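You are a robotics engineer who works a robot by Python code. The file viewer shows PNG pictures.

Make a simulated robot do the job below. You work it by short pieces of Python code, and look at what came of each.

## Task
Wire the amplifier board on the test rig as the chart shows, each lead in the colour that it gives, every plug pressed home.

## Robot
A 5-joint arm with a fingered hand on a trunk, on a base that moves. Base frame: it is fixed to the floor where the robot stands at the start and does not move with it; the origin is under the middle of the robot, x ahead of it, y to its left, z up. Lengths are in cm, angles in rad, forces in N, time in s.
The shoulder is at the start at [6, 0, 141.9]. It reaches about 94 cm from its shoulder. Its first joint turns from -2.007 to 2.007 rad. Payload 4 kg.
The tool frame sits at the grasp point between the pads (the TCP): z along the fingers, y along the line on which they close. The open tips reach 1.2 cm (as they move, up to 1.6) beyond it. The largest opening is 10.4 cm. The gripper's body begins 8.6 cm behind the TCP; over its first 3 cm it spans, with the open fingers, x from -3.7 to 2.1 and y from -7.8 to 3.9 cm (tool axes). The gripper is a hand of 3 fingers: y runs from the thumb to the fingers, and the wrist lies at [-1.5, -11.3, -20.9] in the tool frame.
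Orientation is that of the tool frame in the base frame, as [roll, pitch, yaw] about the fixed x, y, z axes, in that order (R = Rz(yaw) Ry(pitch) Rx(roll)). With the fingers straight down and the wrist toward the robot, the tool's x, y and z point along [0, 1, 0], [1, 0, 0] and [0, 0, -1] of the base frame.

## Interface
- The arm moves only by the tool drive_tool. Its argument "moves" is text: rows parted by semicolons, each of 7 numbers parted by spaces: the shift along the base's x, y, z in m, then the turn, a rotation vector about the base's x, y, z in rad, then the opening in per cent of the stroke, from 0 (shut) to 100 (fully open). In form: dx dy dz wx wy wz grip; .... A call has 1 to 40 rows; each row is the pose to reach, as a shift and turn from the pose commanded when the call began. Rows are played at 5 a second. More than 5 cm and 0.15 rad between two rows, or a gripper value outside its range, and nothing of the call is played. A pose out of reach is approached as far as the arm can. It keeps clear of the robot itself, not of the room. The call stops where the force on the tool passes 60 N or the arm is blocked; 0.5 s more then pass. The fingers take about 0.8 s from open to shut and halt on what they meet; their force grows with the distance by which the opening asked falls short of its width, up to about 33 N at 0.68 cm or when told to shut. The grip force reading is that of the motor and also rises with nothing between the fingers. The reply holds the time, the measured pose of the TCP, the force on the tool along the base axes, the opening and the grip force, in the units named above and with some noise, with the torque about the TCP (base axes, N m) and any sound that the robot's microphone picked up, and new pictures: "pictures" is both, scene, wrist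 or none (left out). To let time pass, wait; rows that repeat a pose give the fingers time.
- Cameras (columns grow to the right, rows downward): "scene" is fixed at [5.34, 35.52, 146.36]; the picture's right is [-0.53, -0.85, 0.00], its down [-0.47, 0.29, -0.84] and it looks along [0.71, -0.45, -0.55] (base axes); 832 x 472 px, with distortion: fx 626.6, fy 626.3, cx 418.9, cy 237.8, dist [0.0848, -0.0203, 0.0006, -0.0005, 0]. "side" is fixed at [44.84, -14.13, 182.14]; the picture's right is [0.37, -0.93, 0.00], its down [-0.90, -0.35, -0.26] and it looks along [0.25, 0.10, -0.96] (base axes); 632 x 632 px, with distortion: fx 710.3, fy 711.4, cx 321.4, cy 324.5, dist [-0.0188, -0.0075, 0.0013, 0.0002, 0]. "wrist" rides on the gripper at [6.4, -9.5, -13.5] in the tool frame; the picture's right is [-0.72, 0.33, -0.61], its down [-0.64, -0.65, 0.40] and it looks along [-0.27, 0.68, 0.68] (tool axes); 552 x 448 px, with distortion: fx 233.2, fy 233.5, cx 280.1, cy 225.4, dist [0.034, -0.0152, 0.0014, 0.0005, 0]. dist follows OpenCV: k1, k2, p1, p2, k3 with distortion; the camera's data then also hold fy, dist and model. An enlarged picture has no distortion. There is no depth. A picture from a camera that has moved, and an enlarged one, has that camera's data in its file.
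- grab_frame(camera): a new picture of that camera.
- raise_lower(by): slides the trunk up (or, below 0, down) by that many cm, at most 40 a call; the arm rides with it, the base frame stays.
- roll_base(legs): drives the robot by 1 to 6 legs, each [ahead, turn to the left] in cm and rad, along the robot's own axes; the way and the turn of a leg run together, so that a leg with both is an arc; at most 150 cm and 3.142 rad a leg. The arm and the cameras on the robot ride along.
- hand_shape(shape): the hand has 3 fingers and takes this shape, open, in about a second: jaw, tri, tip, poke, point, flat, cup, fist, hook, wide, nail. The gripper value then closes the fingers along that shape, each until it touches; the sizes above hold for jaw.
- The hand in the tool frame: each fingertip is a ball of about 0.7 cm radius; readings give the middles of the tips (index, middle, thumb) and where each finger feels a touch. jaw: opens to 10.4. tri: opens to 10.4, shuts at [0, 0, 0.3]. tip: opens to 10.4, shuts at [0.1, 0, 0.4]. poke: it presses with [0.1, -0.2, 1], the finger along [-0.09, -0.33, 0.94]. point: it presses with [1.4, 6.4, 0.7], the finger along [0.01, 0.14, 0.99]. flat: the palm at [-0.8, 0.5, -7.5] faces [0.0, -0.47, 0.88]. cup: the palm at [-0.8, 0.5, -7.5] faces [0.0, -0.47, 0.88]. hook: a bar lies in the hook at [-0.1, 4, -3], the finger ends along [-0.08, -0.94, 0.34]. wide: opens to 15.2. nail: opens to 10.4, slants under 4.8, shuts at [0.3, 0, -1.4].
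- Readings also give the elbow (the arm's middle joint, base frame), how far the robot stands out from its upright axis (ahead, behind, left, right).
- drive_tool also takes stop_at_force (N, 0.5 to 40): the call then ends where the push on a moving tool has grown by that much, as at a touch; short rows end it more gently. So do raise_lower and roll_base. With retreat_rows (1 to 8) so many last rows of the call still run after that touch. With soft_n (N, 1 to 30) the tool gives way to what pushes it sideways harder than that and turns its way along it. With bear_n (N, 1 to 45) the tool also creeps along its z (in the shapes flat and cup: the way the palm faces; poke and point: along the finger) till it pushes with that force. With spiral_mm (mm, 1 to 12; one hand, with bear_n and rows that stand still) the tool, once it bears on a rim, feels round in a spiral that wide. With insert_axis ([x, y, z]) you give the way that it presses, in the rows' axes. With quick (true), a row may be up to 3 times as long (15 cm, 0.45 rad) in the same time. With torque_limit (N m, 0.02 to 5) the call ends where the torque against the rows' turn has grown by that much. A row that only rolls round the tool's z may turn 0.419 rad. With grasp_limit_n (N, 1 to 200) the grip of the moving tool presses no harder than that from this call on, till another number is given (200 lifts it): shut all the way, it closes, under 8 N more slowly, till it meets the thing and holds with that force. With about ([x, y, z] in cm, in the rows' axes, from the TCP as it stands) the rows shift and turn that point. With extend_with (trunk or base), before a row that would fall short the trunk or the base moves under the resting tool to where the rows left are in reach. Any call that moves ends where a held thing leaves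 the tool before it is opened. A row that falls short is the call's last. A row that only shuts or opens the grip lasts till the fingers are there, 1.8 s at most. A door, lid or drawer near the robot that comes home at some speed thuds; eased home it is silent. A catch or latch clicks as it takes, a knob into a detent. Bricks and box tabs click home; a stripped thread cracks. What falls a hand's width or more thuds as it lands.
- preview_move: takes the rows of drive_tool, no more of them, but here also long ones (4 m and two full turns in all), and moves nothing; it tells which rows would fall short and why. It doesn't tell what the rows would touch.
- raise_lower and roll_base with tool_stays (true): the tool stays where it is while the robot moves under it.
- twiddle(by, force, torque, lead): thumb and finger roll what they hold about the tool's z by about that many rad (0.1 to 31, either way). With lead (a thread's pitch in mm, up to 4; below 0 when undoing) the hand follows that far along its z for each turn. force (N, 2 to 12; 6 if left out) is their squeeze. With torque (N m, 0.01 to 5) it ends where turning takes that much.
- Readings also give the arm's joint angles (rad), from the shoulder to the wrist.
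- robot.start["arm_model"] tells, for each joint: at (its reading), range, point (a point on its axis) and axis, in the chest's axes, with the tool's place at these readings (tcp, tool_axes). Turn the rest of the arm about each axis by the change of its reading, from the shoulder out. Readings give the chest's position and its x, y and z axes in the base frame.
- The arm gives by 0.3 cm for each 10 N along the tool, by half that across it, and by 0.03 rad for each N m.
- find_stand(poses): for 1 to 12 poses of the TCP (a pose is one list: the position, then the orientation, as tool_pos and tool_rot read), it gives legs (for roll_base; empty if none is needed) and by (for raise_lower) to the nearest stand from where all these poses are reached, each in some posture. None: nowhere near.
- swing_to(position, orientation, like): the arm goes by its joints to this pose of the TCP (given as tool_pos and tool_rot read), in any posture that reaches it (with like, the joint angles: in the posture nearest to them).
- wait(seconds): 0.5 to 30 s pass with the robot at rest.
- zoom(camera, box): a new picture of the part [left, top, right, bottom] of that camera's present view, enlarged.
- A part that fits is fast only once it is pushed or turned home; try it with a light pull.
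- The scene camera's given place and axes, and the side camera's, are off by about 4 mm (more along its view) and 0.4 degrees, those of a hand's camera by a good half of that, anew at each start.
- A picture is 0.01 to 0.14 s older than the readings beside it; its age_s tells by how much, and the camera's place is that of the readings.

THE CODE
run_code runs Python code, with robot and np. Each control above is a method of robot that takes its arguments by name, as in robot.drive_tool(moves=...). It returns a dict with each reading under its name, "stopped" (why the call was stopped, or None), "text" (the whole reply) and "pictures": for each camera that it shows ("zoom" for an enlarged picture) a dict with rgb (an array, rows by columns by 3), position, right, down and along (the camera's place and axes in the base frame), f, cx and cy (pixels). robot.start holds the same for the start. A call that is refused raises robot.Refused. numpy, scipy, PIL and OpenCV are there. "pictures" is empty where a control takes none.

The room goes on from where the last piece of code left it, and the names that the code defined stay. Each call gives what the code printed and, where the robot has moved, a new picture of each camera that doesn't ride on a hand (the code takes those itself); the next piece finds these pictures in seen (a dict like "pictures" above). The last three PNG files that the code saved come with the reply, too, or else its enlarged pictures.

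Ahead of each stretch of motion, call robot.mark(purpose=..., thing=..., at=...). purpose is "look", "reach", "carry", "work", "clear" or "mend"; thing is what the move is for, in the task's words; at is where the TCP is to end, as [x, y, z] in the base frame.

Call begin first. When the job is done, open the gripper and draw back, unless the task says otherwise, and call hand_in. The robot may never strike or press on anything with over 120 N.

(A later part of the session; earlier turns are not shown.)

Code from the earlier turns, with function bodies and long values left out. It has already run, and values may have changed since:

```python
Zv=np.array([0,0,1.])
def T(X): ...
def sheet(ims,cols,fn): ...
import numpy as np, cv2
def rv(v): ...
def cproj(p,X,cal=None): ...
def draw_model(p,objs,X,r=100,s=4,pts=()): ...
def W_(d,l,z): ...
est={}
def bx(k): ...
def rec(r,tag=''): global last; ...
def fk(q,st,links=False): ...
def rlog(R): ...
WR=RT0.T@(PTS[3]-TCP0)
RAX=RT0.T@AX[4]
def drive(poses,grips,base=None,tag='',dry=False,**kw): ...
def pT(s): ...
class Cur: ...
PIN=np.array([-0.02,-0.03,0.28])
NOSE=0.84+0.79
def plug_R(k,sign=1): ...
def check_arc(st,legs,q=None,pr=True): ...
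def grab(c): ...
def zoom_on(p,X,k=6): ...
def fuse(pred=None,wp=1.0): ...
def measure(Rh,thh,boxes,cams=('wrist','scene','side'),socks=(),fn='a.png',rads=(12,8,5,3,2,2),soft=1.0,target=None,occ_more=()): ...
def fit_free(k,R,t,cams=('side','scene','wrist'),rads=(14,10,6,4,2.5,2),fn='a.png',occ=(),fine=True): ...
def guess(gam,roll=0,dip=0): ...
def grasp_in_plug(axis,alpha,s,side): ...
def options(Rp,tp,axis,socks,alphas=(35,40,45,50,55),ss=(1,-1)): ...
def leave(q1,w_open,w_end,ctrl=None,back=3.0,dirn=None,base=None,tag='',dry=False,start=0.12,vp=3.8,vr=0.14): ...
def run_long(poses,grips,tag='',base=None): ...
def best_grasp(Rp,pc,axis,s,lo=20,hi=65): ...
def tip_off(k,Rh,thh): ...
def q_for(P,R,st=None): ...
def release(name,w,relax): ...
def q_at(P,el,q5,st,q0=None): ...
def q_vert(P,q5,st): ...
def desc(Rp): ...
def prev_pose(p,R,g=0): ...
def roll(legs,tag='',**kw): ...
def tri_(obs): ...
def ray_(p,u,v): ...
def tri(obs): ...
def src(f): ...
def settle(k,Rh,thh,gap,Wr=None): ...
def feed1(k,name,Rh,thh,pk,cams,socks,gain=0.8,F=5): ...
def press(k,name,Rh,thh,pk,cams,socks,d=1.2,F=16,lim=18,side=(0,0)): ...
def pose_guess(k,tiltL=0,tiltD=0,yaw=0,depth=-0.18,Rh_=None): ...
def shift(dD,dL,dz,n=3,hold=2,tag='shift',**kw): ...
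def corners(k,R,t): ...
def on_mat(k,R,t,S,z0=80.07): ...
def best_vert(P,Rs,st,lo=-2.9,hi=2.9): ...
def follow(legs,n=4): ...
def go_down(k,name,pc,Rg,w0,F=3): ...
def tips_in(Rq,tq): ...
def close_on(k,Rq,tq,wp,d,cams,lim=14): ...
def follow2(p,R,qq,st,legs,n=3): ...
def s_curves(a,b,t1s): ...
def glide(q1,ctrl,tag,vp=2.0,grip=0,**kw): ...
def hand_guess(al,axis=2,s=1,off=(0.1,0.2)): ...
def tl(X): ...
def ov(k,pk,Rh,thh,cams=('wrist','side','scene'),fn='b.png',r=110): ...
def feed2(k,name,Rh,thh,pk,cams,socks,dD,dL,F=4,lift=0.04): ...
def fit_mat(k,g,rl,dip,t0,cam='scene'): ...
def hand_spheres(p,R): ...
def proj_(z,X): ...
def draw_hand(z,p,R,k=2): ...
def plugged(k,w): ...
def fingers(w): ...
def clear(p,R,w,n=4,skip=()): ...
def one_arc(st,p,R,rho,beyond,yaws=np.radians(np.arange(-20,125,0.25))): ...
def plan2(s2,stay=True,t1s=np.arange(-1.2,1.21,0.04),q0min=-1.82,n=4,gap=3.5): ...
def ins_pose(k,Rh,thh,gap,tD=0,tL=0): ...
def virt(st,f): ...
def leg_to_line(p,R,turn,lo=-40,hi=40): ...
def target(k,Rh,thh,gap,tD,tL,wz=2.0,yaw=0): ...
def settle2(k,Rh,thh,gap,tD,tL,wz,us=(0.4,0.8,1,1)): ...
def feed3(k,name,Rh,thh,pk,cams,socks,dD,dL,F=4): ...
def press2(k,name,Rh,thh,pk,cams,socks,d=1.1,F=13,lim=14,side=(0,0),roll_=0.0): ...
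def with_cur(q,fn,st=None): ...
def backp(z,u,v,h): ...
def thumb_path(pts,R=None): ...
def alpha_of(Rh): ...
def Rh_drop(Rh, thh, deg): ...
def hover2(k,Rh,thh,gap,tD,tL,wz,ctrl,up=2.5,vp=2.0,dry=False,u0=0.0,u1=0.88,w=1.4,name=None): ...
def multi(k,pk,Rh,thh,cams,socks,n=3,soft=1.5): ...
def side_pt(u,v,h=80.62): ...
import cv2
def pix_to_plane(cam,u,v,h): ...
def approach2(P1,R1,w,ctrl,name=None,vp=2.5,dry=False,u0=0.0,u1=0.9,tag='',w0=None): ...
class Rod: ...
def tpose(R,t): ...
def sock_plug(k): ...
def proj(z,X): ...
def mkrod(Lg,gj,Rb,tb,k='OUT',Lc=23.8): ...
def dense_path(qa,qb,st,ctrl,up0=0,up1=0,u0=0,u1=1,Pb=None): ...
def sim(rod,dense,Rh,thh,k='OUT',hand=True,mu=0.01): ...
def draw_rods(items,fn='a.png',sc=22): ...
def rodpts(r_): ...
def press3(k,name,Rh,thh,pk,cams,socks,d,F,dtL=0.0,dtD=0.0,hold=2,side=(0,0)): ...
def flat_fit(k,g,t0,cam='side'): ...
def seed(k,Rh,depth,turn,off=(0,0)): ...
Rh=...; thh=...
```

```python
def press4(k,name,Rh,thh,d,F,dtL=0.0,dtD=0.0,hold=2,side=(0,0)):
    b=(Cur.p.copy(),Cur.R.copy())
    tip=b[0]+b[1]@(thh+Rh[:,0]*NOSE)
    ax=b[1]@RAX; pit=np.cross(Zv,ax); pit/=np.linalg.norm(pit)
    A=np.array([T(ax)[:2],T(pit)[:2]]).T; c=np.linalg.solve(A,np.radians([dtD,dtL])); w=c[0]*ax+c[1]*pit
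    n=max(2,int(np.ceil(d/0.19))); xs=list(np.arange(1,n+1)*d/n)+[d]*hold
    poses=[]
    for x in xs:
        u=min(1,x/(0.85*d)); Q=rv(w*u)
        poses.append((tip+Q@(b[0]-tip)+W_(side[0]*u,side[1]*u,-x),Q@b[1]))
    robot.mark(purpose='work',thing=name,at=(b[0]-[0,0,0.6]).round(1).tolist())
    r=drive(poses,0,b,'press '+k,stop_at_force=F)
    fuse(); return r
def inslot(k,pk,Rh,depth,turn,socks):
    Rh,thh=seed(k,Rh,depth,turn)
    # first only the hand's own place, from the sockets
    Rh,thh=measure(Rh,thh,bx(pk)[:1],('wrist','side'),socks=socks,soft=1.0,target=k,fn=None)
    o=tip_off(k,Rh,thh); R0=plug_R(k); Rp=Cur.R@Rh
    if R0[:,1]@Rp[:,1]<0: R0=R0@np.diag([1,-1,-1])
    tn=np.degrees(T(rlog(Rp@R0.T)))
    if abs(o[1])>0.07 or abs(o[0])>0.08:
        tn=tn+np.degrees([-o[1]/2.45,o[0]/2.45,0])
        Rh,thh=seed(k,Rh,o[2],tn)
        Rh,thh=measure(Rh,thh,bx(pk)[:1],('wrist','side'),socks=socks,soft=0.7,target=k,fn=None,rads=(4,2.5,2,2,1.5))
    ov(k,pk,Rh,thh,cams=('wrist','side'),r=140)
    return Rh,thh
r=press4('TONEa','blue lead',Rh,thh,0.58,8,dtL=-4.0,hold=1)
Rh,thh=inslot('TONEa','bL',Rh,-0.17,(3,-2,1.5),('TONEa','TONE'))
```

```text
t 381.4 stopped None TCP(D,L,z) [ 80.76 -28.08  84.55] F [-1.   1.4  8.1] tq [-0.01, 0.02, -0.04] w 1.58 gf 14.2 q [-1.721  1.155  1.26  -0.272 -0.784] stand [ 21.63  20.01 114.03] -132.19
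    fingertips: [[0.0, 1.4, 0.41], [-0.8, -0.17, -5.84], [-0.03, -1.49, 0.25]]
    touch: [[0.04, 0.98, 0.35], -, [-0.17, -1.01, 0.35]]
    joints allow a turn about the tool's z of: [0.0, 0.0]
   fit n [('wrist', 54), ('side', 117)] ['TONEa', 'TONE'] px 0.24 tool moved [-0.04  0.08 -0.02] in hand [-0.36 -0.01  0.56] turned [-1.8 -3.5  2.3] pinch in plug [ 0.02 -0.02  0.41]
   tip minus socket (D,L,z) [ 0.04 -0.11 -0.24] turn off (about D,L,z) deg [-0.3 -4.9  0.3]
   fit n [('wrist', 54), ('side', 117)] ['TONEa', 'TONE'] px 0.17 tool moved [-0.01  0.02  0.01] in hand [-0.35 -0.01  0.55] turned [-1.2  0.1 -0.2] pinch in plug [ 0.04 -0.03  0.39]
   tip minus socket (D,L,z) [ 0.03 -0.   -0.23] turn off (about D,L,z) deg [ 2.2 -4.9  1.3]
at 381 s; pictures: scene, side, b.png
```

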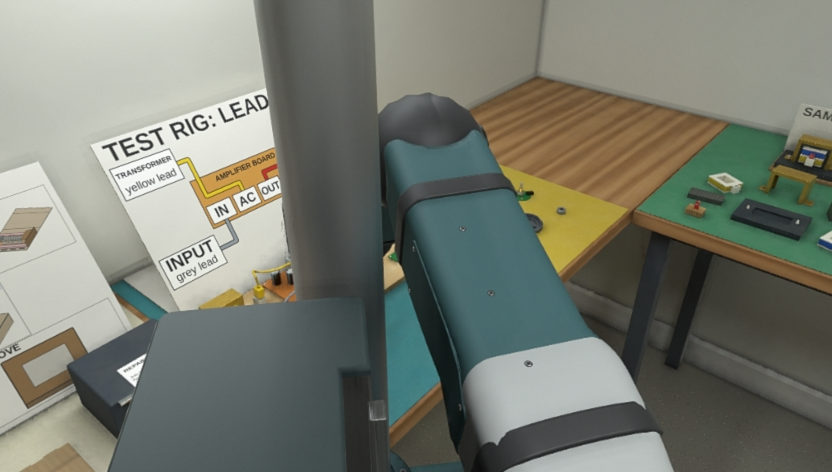

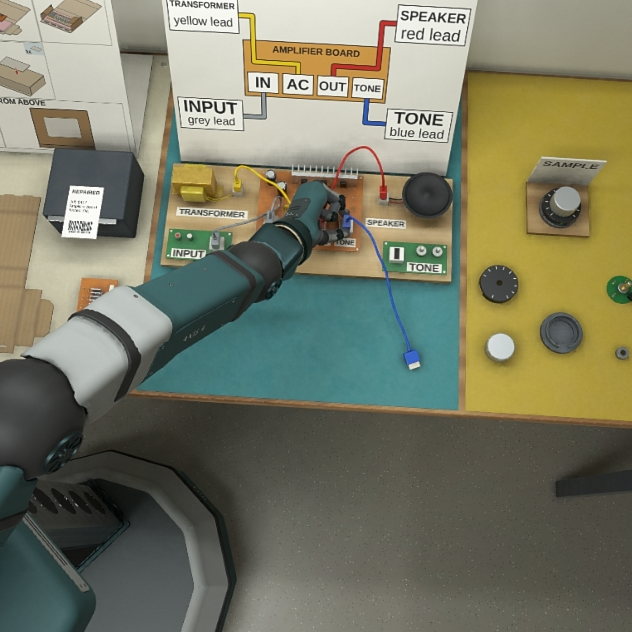

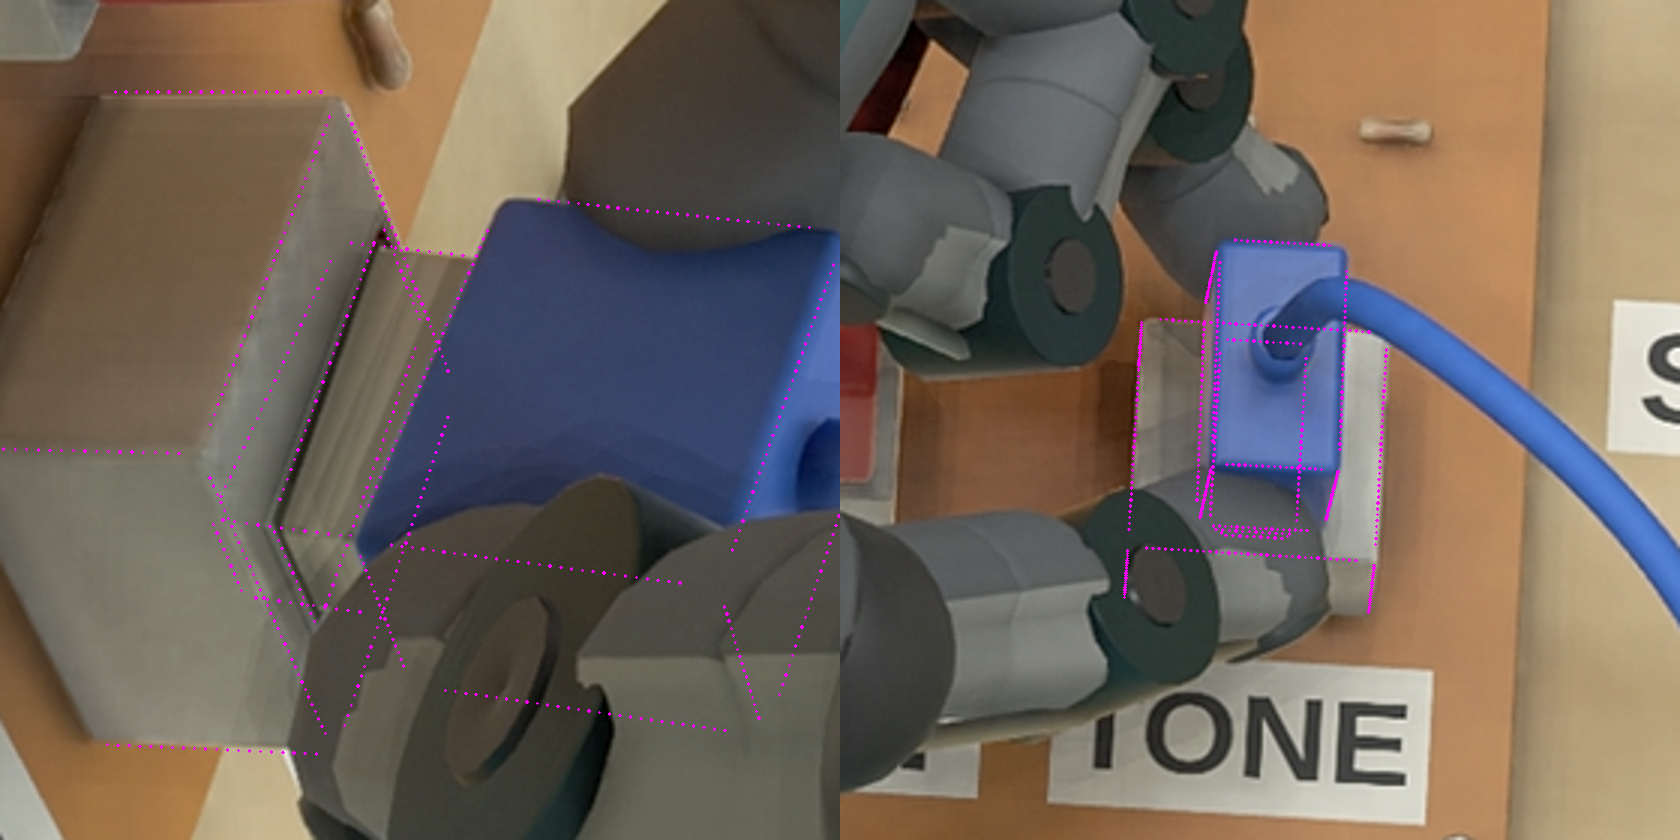

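```python
r=press4('TONEa','blue lead',Rh,thh,0.72,7,dtL=2.0,dtD=0.5,hold=2)
sn='snap' in str(last.get('heard'))
Rh,thh=inslot('TONEa','bL',Rh,-0.72 if sn else -0.32,(2,-2,1.5),('TONEa','TONE'))
```

```text
t 382.8 stopped None TCP(D,L,z) [ 80.75 -28.03  83.94] F [-2.   3.5  9.8] tq [0.0, 0.05, -0.06] w 1.61 gf 13.9 q [-1.723  1.171  1.23  -0.232 -0.796] stand [ 21.54  20.1  114.02] -132.26
    mean force: [-2.46, 2.11, 10.53]
    fingertips: [[0.0, 1.4, 0.41], [-0.8, -0.17, -5.84], [-0.11, -1.5, 0.22]]
    touch: [[0.04, 0.95, 0.28], -, [-0.12, -1.07, 0.28]]
    joints allow a turn about the tool's z of: [0.0, 0.0]
    heard: snap
   fit n [('wrist', 58), ('side', 119)] ['TONEa', 'TONE'] px 0.22 tool moved [-0.09  0.06 -0.03] in hand [-0.38 -0.01  0.47] turned [ 0.5 -3.  -0.5] pinch in plug [ 0.06 -0.02  0.35]
   tip minus socket (D,L,z) [-0.   -0.07 -0.71] turn off (about D,L,z) deg [-0.9 -1.3  1.2]
   fit n [('wrist', 60), ('side', 118)] ['TONEa', 'TONE'] px 0.16 tool moved [-0.01  0.02  0.01] in hand [-0.37 -0.01  0.47] turned [-0.4  0.1 -0.5] pinch in plug [ 0.07 -0.02  0.34]
   tip minus socket (D,L,z) [-0.01 -0.   -0.7 ] turn off (about D,L,z) deg [ 1.  -1.4  1.9]
at 383 s; pictures: scene, side, b.png
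```

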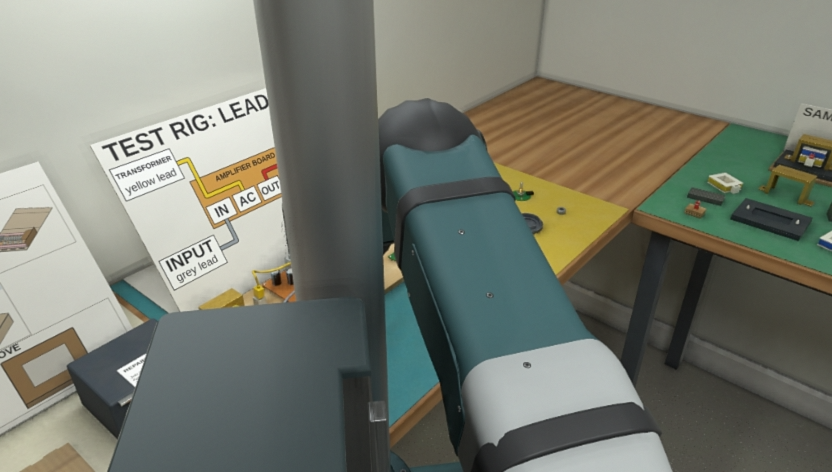

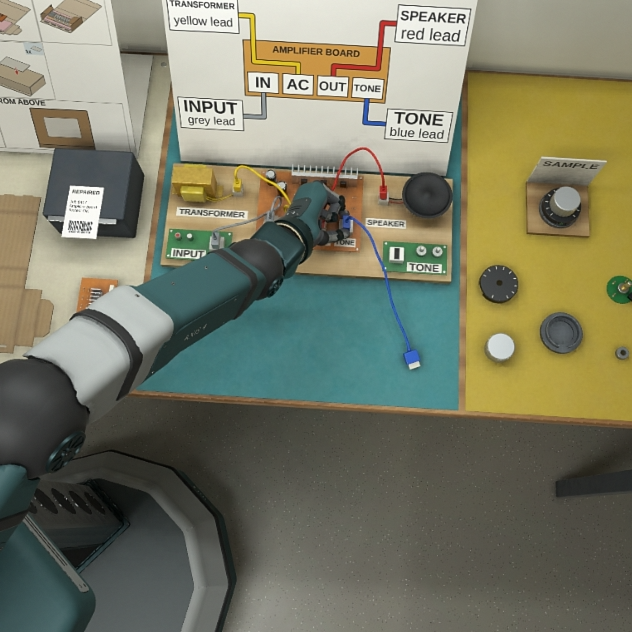

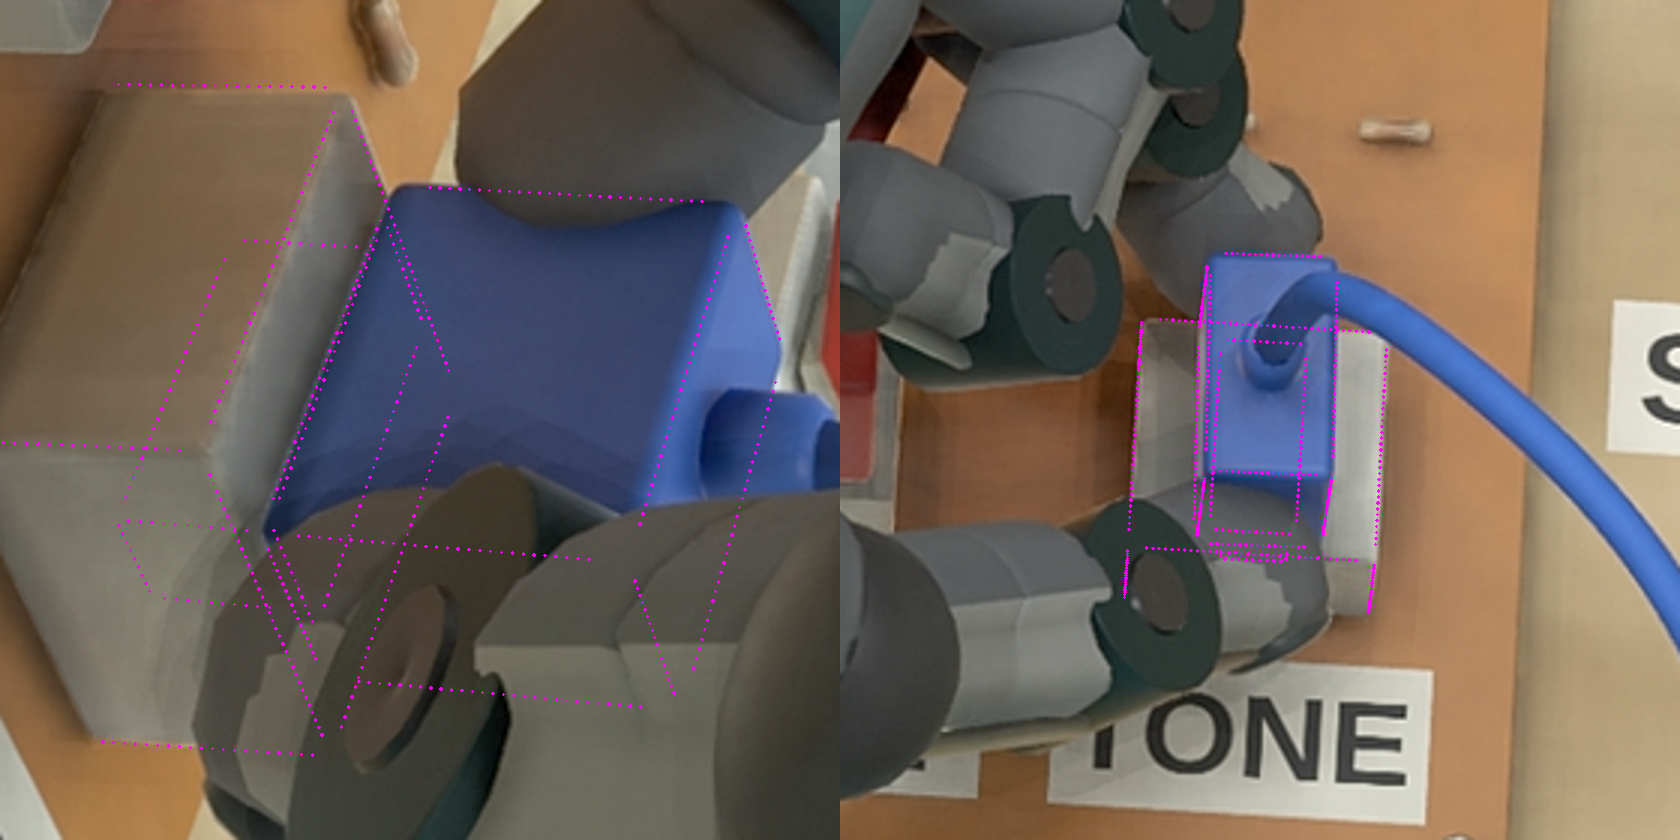

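```python
def pull2(k,name,d):
    robot.mark(purpose='work',thing=name,at=Cur.p.round(1).tolist())
    b=(Cur.p.copy(),Cur.R.copy())
    r=drive([(b[0]+np.array([0,0,x]),b[1]) for x in (0.45*d,0.8*d,d,d,d)],0,b,'pull '+k); fuse(); return r
r=pull2('TONEa','blue lead',1.13)
Rh,thh=inslot('TONEa','bL',Rh,-0.70,(1.5,-2,1.5),('TONEa','TONE'))
plugged('TONEa',1.97)
t0=pix_to_plane('side',412,358,81.15)+W_(-0.3,-0.45,-0.45); print(T(t0))
Rq,tq,im=fit_mat('bR',-160,0,5,t0,'side'); sheet([im],1,'c.png')
```

```text
t 383.9 stopped None TCP(D,L,z) [ 80.91 -28.09  84.35] F [-0.6 -0.1 -5.3] tq [0.0, 0.06, 0.03] w 1.44 gf 13.9 q [-1.723  1.159  1.236 -0.216 -0.796] stand [ 21.85  20.01 114.05] -132.31
    mean force: [0.12, 0.39, -5.05]
    fingertips: [[0.0, 1.4, 0.41], [-0.8, -0.17, -5.84], [-0.01, -1.55, 0.31]]
    touch: [[0.01, 1.0, 0.38], -, [0.05, -1.01, 0.25]]
    joints allow a turn about the tool's z of: [0.0, 0.0]
   fit n [('wrist', 62), ('side', 117)] ['TONEa', 'TONE'] px 0.24 tool moved [-0.16  0.08  0.01] in hand [-0.18 -0.05  0.67] turned [0.3 1.5 0.6] pinch in plug [-0.13 -0.02  0.33]
   tip minus socket (D,L,z) [ 0.02  0.01 -0.69] turn off (about D,L,z) deg [ 3.  -2.1  1. ]
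[ 61.462 -39.235  80.7  ]
[ 61.65 -39.24  80.9 ] bearing -158.5 dip 11.8 [ 0.32 -0.93  0.19] [-0.26  0.1   0.96]
at 384 s; pictures: scene, side, b.png, c.png
```

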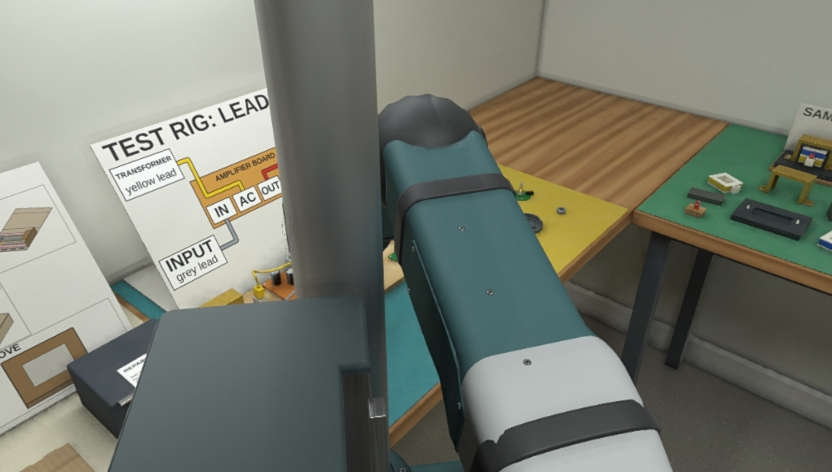

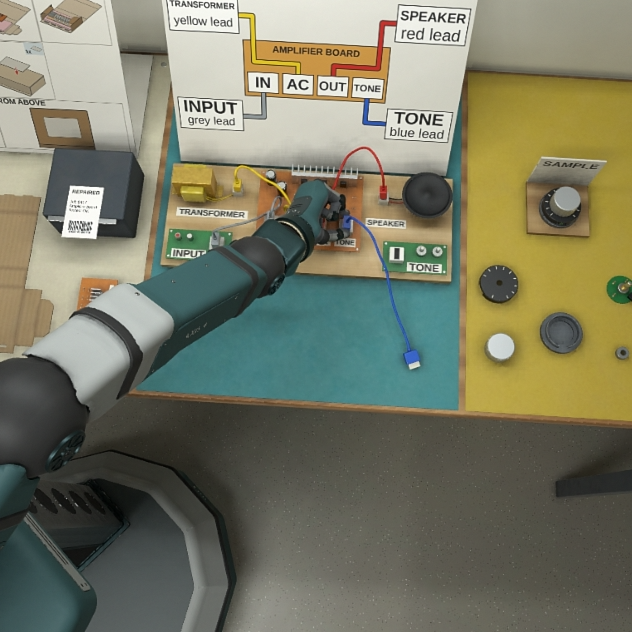

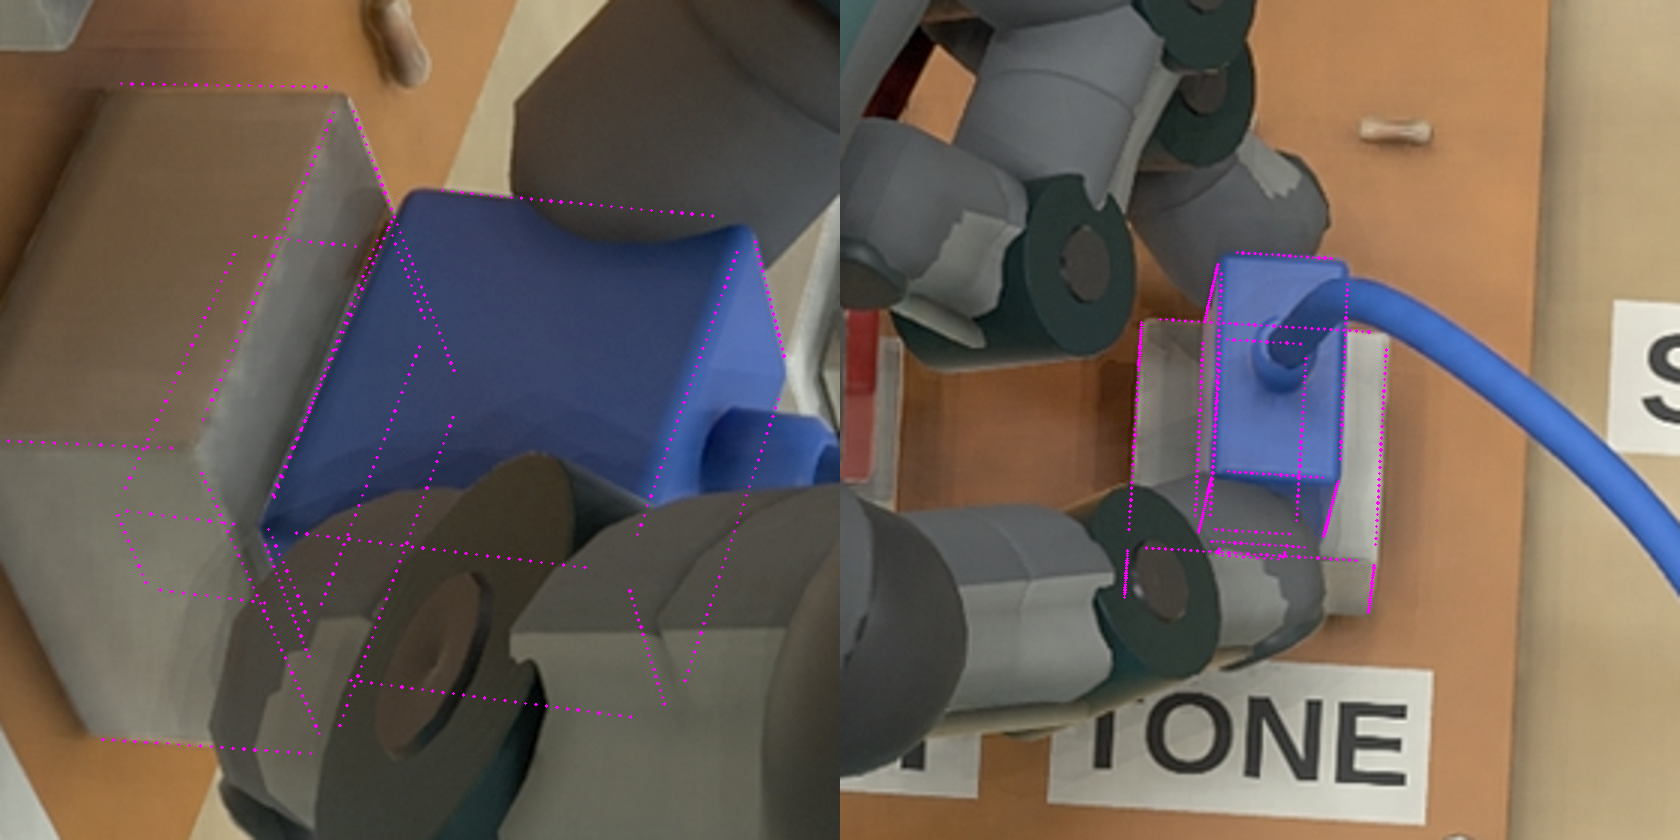

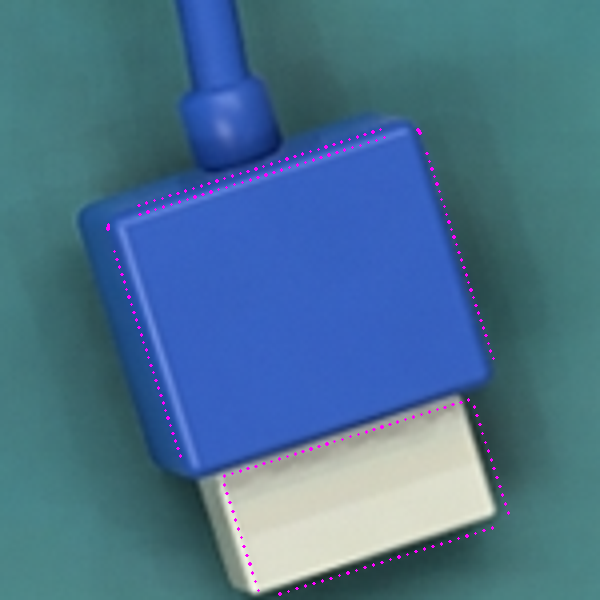

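```python
Rq,tq=fit_free('bR',guess(-160,0,17),W_(61.62,-39.2,80.85),cams=('side',),rads=(6,4,2.5,2))[:2]
options(Rq,tq,1,['TONE'],alphas=(45,50,55,60),ss=(1,))
G=grasp_in_plug(1,np.radians(55),1,1); Rg=Rq@G; pc=tq+Rq@np.array([-0.2,0,0.15]); pg=pc-Rg@PIN
print(clear(pg,Rg,2.7,4))
for rho in (52,54,56,58,60):
    e,s2,yaw,leg=one_arc(Cur.st,pg,Rg,rho,True)
    q=q_for(pg,Rg,s2)
    print(rho,round(e,3),pT(s2),round(np.degrees(yaw),1),np.round(leg,3),q.round(2))
    check_arc(Cur.st,[leg])
```

```text
fit: n [208] median px 0.33 sd [0.06 0.01 0.24] [0.9 0.7 0.3]
   bR [ 62.35 -39.58  77.75] nose bearing -158.9, dip 8.7 width axis [ 0.35 -0.93  0.09] thickness axis [-0.17  0.03  0.98]
s 1 al 45 tilt 37 pick az  -28.6B wrist [ 79. -44.  95.] cam [ 68. -46.  93.] | (20,-12;67) (25,-15;61) (30,-17;55) (35,-20;50) (40,-23;44)
           TONE -1 az  -43.3  wrist [ 66. -22. 100.] cam [ 67. -22.  89.] | (20,21;63) (25,16;56) (30,11;49) (35,6;42) (40,2;35)
s 1 al 50 tilt 42 pick az  -25.7B wrist [ 80. -44.  94.] cam [ 69. -46.  93.] | (20,-15;67) (25,-17;61) (30,-20;55) (35,-22;50) (40,-24;44)
           TONE -1 az  -40.6  wrist [ 66. -24. 101.] cam [ 67. -22.  90.] | (20,15;60) (25,11;53) (30,7;47) (35,2;40) (40,-2;34)
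s 1 al 55 tilt 46 pick az  -23.3B wrist [ 81. -43.  92.] cam [ 70. -45.  93.] | (20,-17;67) (25,-19;61) (30,-21;56) (35,-23;50) (40,-26;45)
           TONE -1 az  -37.4  wrist [ 66. -25. 102.] cam [ 67. -23.  91.] | (20,10;57) (25,6;51) (30,2;45) (35,-2;38) (40,-6;32)
s 1 al 60 tilt 51 pick az  -21.4B wrist [ 82. -43.  91.] cam [ 72. -45.  92.] | (20,-19;67) (25,-21;62) (30,-23;56) (35,-25;51) (40,-27;45)
           TONE -1 az  -33.7  wrist [ 65. -27. 103.] cam [ 67. -24.  93.] | (20,3;55) (25,0;49) (30,-3;43) (35,-7;37) (40,-10;31)
mat -0.9@z-3 pots 0.4@z-14 rig 1.7@z-11 sTONE 1.9@z-12
52 0.036 [ 28.33 -19.78 113.99 -28.82] 5.5 [46.437  1.806] [-0.1   1.2   1.48  1.38 -2.01]
   end [ 28.29 -19.78 113.99 -28.82] clearance leg, mast-table, mast-table2 [18.1 12.9 49.4] 
54 0.014 [ 26.71 -18.63 113.99 -32.82] 9.5 [44.367  1.736] [-0.17  1.24  1.39  1.44 -2.01]
   end [ 26.72 -18.63 113.99 -32.82] clearance leg, mast-table, mast-table2 [18.  12.9 51.2] 
56 0.035 [ 25.13 -17.47 113.99 -37.07] 13.8 [42.389  1.662] [-0.24  1.28  1.29  1.5  -2.01]
   end [ 25.16 -17.47 113.99 -37.07] clearance leg, mast-table, mast-table2 [17.9 12.8 53.2] 
58 0.03 [ 23.59 -16.31 113.99 -41.57] 18.2 [40.514  1.584] [-0.32  1.32  1.18  1.57 -2.01]
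   end [ 23.62 -16.31 113.99 -41.57] clearance leg, mast-table, mast-table2 [17.8 12.7 55.3] 
60 0.001 [ 22.1  -15.16 113.99 -46.32] 23.0 [38.748  1.501] [-0.41  1.37  1.05  1.64 -2.01]
   end [ 22.1  -15.16 113.99 -46.32] clearance leg, mast-table, mast-table2 [17.7 12.6 57.5]
at 384 s; pictures: a.png
```

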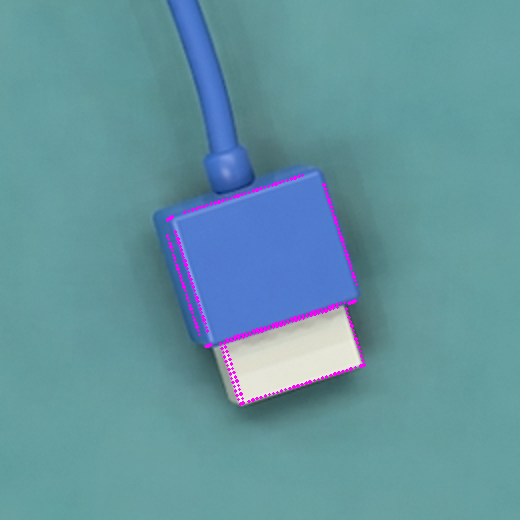

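```python
import types
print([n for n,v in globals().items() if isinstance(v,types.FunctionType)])
src(draw_model); src(on_mat)
```

```text
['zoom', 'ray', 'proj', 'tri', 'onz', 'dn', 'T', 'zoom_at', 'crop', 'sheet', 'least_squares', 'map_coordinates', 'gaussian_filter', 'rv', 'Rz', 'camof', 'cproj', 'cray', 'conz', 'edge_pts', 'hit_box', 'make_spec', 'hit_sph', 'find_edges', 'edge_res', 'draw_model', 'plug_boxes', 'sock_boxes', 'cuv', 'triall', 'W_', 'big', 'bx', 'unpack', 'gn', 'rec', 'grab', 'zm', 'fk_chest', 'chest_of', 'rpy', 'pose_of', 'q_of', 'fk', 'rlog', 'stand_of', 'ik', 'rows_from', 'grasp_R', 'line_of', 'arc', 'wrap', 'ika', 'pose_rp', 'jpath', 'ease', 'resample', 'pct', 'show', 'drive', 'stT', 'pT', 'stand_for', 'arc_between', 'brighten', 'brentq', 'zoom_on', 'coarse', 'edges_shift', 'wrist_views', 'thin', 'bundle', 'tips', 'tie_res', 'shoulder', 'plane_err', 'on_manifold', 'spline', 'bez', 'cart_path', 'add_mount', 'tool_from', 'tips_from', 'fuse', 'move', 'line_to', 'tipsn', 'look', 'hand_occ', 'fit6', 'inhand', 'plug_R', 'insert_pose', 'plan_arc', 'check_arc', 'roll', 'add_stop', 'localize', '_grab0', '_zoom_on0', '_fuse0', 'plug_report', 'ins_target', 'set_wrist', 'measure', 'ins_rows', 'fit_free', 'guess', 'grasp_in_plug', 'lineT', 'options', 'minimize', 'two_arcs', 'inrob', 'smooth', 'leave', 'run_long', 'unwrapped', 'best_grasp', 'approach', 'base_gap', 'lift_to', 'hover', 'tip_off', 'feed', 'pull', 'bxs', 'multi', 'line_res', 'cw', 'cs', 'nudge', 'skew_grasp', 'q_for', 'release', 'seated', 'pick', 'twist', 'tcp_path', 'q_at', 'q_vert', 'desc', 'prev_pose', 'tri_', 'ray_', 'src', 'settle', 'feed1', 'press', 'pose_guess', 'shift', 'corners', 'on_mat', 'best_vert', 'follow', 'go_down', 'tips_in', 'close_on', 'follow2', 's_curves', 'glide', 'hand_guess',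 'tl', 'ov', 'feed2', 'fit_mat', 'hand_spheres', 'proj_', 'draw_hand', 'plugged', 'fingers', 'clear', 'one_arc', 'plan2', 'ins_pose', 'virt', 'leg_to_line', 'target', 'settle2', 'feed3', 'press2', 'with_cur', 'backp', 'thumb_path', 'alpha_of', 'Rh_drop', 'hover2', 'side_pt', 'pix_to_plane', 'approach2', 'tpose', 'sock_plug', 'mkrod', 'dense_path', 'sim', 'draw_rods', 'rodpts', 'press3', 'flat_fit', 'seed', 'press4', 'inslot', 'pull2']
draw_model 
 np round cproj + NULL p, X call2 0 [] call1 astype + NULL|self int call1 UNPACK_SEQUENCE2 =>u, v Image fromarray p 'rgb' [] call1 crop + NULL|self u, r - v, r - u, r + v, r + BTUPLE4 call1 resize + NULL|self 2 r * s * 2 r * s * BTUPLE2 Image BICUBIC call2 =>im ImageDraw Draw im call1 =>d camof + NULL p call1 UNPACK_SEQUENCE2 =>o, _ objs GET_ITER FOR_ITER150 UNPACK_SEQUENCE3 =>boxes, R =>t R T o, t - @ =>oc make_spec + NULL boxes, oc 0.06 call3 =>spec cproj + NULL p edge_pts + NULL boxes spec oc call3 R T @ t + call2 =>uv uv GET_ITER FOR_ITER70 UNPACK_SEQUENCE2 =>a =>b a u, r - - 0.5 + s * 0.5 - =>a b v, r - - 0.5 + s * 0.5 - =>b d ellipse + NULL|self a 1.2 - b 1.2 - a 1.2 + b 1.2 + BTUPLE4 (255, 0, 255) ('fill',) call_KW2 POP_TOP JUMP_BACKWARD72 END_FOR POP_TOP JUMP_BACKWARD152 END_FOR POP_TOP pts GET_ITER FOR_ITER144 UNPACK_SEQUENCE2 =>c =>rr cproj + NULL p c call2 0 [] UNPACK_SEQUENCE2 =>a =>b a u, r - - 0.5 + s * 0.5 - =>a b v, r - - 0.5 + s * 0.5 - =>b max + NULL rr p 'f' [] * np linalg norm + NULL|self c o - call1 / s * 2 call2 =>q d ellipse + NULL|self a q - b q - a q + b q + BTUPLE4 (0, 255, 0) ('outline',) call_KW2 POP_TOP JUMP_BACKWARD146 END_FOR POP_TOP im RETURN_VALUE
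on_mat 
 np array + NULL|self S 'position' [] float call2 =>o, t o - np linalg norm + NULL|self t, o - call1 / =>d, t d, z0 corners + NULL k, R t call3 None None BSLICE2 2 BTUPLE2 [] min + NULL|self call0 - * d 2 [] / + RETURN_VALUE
at 384 s; pictures: none, as the robot has not moved
```

```python
def sil_fit(k,g,dip,t0,cam='side'):
    z=zoom_on(grab(cam),t0,6)
    rgb=z['rgb'].astype(int); m=((rgb[...,2]>rgb[...,1]+18)&(rgb[...,2]>rgb[...,0]+45)).astype(np.uint8)
    wh=((rgb[...,0]>rgb[...,1]-18)&(rgb[...,0]>90)).astype(np.uint8)
    u=cproj(z,t0)[0]; roi=np.zeros_like(m); cv2.circle(roi,(int(u[0]),int(u[1])),95,1,-1)
    ker=cv2.getStructuringElement(cv2.MORPH_ELLIPSE,(7,7))
    from scipy.optimize import minimize
    def pose(x):
        R=guess(x[2],x[4],x[3]); t=t0+W_(x[0],x[1],0); t=t+[0,0,80.06-corners(k,R,t)[:,2].min()]; return R,t
    def hull(P):
        im=np.zeros((m.shape[0],m.shape[1]),np.uint8); cv2.fillConvexPoly(im,cv2.convexHull((cproj(z,P)*16).astype(np.int32)),255,cv2.LINE_AA,4); return im/255.
    R,t=pose([0,0,g,dip,0]); tail=cproj(z,t-R[:,0]*1.5)[0]; cv2.circle(roi,(int(tail[0]),int(tail[1])),0,0,-1)
    cv2.line(roi,tuple(cproj(z,t-R[:,0]*1.0)[0].astype(int)),tuple(cproj(z,t-R[:,0]*3)[0].astype(int)),0,34)
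    def cost(x):
        R,t=pose(x); ims=[]
        for (c,h,_,_),sh in zip(bx(k),(0.012,0)):
            ims.append(hull(np.array([t+R@(c+(h-sh)*[a,b,cc]) for a in(-1,1) for b in (-1,1) for cc in (-1,1)])))
        both=np.maximum(*ims)
        return (np.abs(both-np.maximum(m,wh))*roi).sum()
    best=None
    for d0 in (0,dip):
        x0=np.array([0,0,g,d0,0.]); r_=minimize(cost,x0,method='Nelder-Mead',options=dict(initial_simplex=np.vstack([x0,x0+np.diag([.1,.1,3,5,4])]),xatol=0.01,fatol=1,maxfev=500))
        print(r_.x.round(2),round(r_.fun))
        if best is None or r_.fun<best.fun: best=r_
    R,t=pose(best.x); print(T(t).round(2))
    sheet([draw_model(z,[(bx(k),R,t)],t,90,4)],1,'a.png')
    return R,t
Rq,tq=sil_fit('bR',-160,18,W_(61.62,-39.2,80.85))
```

```text
[   0.12    0.04 -159.94    3.74   -1.99] 237
[   0.09    0.06 -158.11   17.01   -1.38] 159
[ 61.71 -39.14  80.84]
at 384 s; pictures: a.png
```

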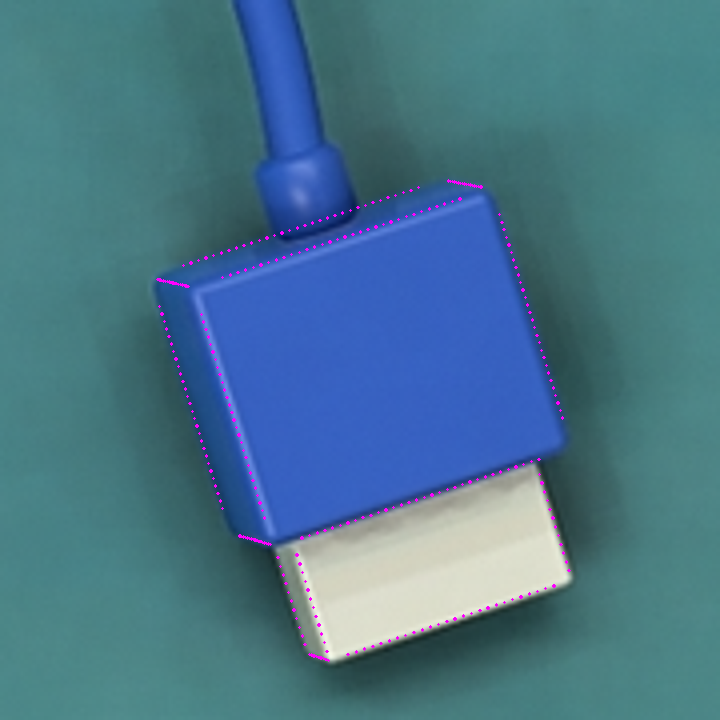

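```python
al=55
G=grasp_in_plug(1,np.radians(al),1,1); Rg=Rq@G; pc=tq+Rq@np.array([-0.2,0,0.15]); pg=pc-Rg@PIN
print(clear(pg,Rg,2.7,4),T(pg+Rg@WR))
RhP=Rg.T@Rq; thP=Rg.T@(tq-pg)
pI,RI=ins_pose('TONE',RhP,thP,0.2,3,-3)
print(T(pI),clear(pI-np.array([0,0,0.9]),RI,2.0,5,skip=('sTONE',)))
for rho in (57,59,61):
    e,s2,yaw,leg=one_arc(Cur.st,pg,Rg,rho,True)
    print(rho,round(e,3),pT(s2),np.round(leg,3),q_for(pg,Rg,s2).round(2))
    for r2 in (52,55,58):
        e,s3,yaw,leg3=one_arc(s2,pI,RI,r2,False)
        print('     ',r2,round(e,2),pT(s3),np.round(leg3,2),q_for(pI,RI,s3).round(2),np.round(check_arc(s2,[leg3],None,False)[1],1))
```

```text
mat 0.3@z0 pots 4.6@z-14 sTONE 5.8@z-12 rig 6.0@z-9 [ 79.436 -44.494  96.577]
[ 76.713 -36.062  85.188] rig 2.0@z0 pots 2.6@z0 mat 3.2@z0 speaker 4.0@z-1 rTONEa 4.2@z-5
57 0.023 [ 24.84 -13.15 113.99 -36.87] [37.542  1.666] [-0.14  1.19  1.31  1.55 -2.24]
   out of reach by 4.9499476315853
      52 0.01 [  26.69    5.33  113.99 -154.59] [-22.29  -2.05] [-1.95  1.    1.78 -0.67  1.15] [21.9  5.9 59.4]
      55 0.01 [  22.85    8.82  113.99 -132.84] [-24.87  -1.68] [-1.73  1.    1.5  -0.22 -0.76] [22.4 10.  59.2]
      58 0.0 [  18.92   11.48  113.99 -116.09] [-27.47  -1.38] [-1.44  1.06  1.35 -0.14 -0.76] [23.  15.3 59.1]
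59 0.041 [ 23.39 -11.81 113.99 -41.37] [35.519  1.587] [-0.22  1.24  1.2   1.61 -2.24]
   out of reach by 9.605155167569542
      52 0.5 [  26.85    4.94  113.99 -158.59] [-20.5   -2.05] [-1.95  1.01  1.81 -0.75  1.17] [22.1  6.4 61.7]
      55 0.0 [  23.2     8.47  113.99 -137.59] [-22.88  -1.68] [-1.81  1.    1.5  -0.22 -0.76] [22.4  9.6 61.6]
      58 0.01 [  19.04   11.42  113.99 -117.34] [-25.47  -1.33] [-1.46  1.06  1.35 -0.14 -0.76] [23.  15.1 61.4]
61 0.018 [ 22.01 -10.46 113.99 -46.37] [33.571  1.5  ] [-0.3   1.3   1.07  1.68 -2.24]
   out of reach by 9.605155167569542
      52 1.4 [  26.85    4.94  113.99 -158.59] [-18.98  -1.96] [-1.95  1.01  1.81 -0.75  1.17] [22.5  7.3 64.2]
      55 0.01 [  23.59    8.01  113.99 -143.34] [-20.95  -1.69] [-1.91  1.    1.5  -0.22 -0.76] [22.4  9.1 64.1]
      58 0.0 [  19.18   11.35  113.99 -118.84] [-23.53  -1.26] [-1.49  1.06  1.35 -0.14 -0.76] [23.  14.7 63.9]
at 384 s; pictures: none, as the robot has not moved
```

```python
r=release('blue lead',2.65,0.3)
e,sB,yaw,leg=one_arc(Cur.st,pg,Rg,58,True)
q1,c=q_vert(W_(66,-25,92),-1.85,Cur.st); p1,R1=fk(q1,Cur.st)
print(q1.round(2),c.round(4),follow2(p1,R1,q1,Cur.st,[leg],3).round(2))
poses,grips=leave(q1,2.65,2.75,ctrl=[W_(74,-25,95)],back=3.8,dirn=W_(-0.05,0.25,1),dry=True)
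for (p,R),g in list(zip(poses,grips))[2:10]:
    print(T(p).round(1), clear(p,R,2.65,3))
assert c<1e-3 and q1[2]>0.7 and q1[0]>-1.78
robot.mark(purpose='clear',thing='blue lead',at=poses[-1][0].round(1).tolist())
r=run_long(poses[2:],grips[2:],'leave TONEa')
fuse()
Rq,tq=sil_fit('bR',-158,17,tq)
```

```text
t 384.9 stopped None TCP(D,L,z) [ 80.94 -28.08  84.36] F [-0.7  0.2  1.1] tq [0.03, -0.05, -0.03] w 2.87 gf 0.1 q [-1.723  1.161  1.234 -0.222 -0.796] stand [ 21.73  20.   114.02] -132.23
    fingertips: [[0.04, 2.1, 0.4], [-0.93, -0.44, -4.81], [0.01, -2.11, 0.32]]
    joints allow a turn about the tool's z of: [0.0, 0.0]
[-1.67  0.99  1.07  1.07 -1.85] 0.0 [[-1.32  0.86  1.32  0.96 -1.66  0.  ]
 [-0.95  0.66  1.7   0.78 -1.49  0.  ]
 [-0.54  0.43  2.12  0.59 -1.36  0.  ]]
19 [[81.0, -28.0, 84.0], [81.0, -28.0, 86.0], [78.0, -26.0, 92.0], [74.0, -25.0, 93.0], [68.0, -25.0, 93.0]]
[ 80.9 -28.   84.5] pTONEa 0.0@z0 sTONEa 0.6@z0 rTONEa 0.7@z0
[ 80.8 -27.8  85.2] pTONEa 0.1@z0 rTONEa 0.8@z0 sTONEa 1.3@z0
[ 80.8 -27.5  86.4] pTONEa 0.8@z0 rTONEa 1.0@z0 pOUT 2.2@z0
[ 80.7 -27.2  87.8] rTONEa 1.9@z0 pTONEa 2.2@z0 rOUT 2.7@z0
[ 80.4 -26.8  89.6] rTONEa 3.6@z0 rOUT 3.8@z0 pTONEa 4.0@z0
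[ 79.1 -26.2  91.4] rOUT 5.1@z0 rTONEa 5.3@z0 pOUT 5.8@z0
[ 78.  -25.9  92.3] rOUT 5.7@z0 rTONEa 6.1@z0 pOUT 6.4@z0
[ 76.9 -25.7  92.8] rOUT 6.2@z0 rTONEa 6.8@z0 pOUT 6.9@z0
t 388.7 stopped None TCP(D,L,z) [ 65.89 -24.91  92.33] F [0.2 0.  0.5] tq [0.02, 0.0, 0.0] w 2.87 gf 0.1 q [-1.672  0.99   1.075  1.077 -1.854] stand [ 21.62  20.04 113.9 ] -132.32
    fingertips: [[0.04, 2.1, 0.4], [-0.86, -0.4, -4.68], [0.01, -2.11, 0.32]]
    joints allow a turn about the tool's z of: [0.0, 0.0]
    off aim [-0.14 -0.03  0.07] [0.05 0.06 0.13]
[   0.03   -0.02 -160.11    3.92   -1.53] 232
[   0.01   -0.   -158.23   16.71   -1.17] 156
[ 61.71 -39.14  80.84]
at 389 s; pictures: scene, side, a.png
```

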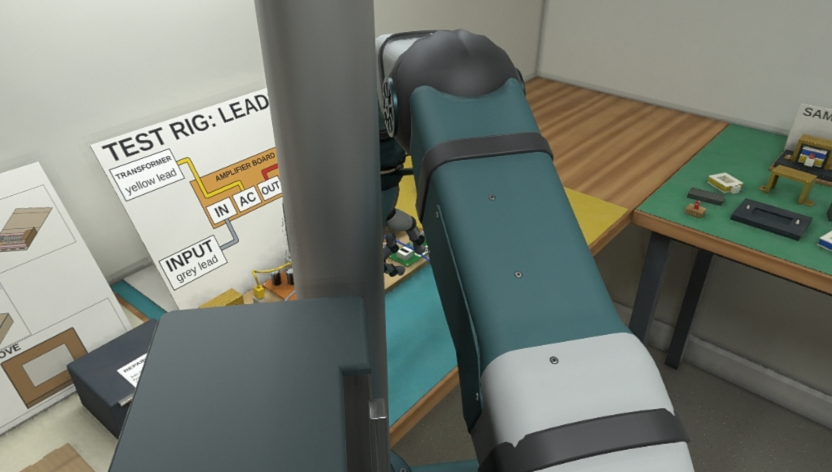

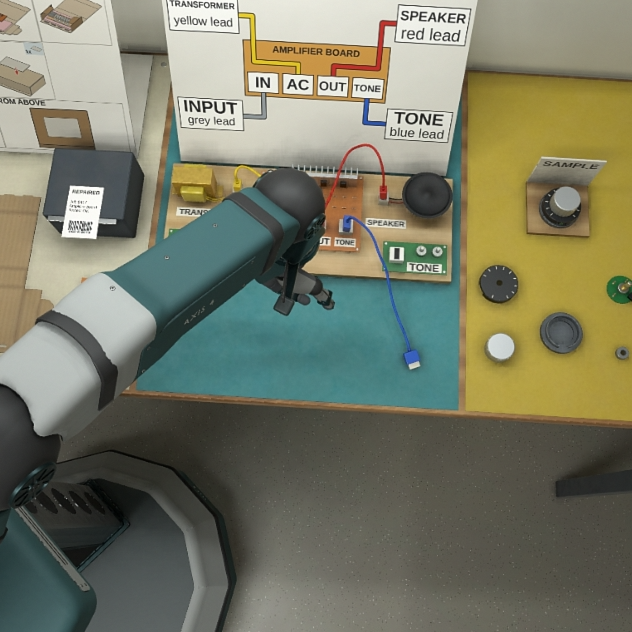

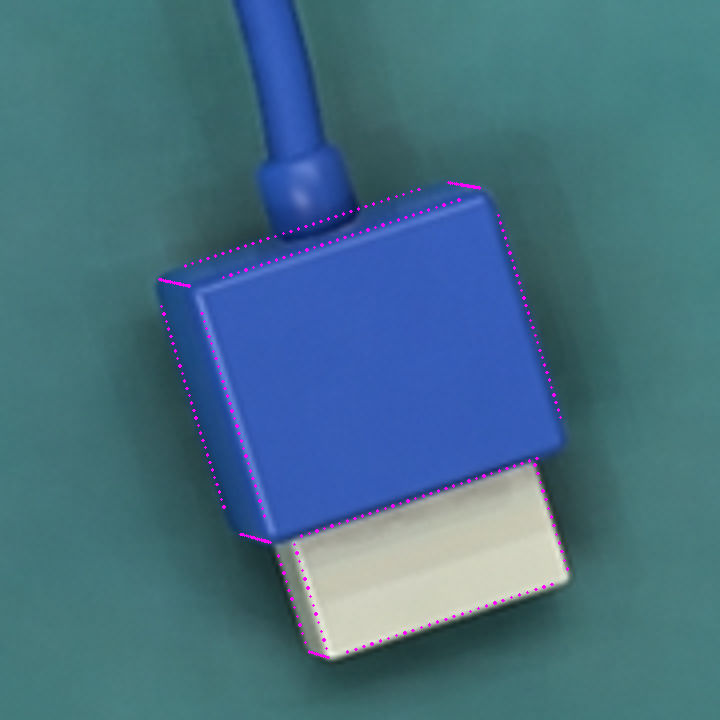

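```python
Rq=guess(-158.2,0,17); Rg=Rq@G; pc=tq+Rq@np.array([-0.2,0,0.15]); pg=pc-Rg@PIN
e,sB,yaw,leg=one_arc(Cur.st,pg,Rg,58,True)
_,ck=check_arc(Cur.st,[leg]); assert min(ck)>3.5
robot.mark(purpose='reach',thing='blue lead',at=Cur.p.round(1).tolist())
r=roll([leg],'to bR',tool_stays=True)
Rq2,tq2=fit_free('bR',Rq,tq,cams=('side','scene'),rads=(6,4,2.5,2))[:2]
Gb,Rb=best_grasp(Rq,pc,1,1,lo=35,hi=70)
```

```text
end [ 23.86 -12.42 113.89 -39.45] clearance leg, mast-table, mast-table2 [17.7 12.8 58.7] 
t 402.2 stopped None TCP(D,L,z) [ 65.31 -25.98  92.23] F [-0.1 -0.5  0.6] tq [0.01, -0.02, 0.03] w 2.87 gf 0.0 q [-0.545  0.428  2.126  0.588 -1.358] stand [ 23.71 -12.93 113.88] -40.42
    fingertips: [[0.04, 2.1, 0.4], [-0.86, -0.4, -4.68], [0.01, -2.11, 0.32]]
    cut short: leg 1
    wanted [ 23.86 -12.42 113.89 -39.45] got [ 23.59 -12.91 113.95 -40.46]
   fit: n [223, 207] median px 0.21 sd [0.   0.   0.01] [0.3 0.3 0.2]
   bR [ 61.7  -39.14  80.84] nose bearing -158.1, dip 16.9 width axis [ 0.37 -0.93  0.01] thickness axis [-0.27 -0.1   0.96]
   alpha 56.6
at 402 s; pictures: scene, side, a.png
```

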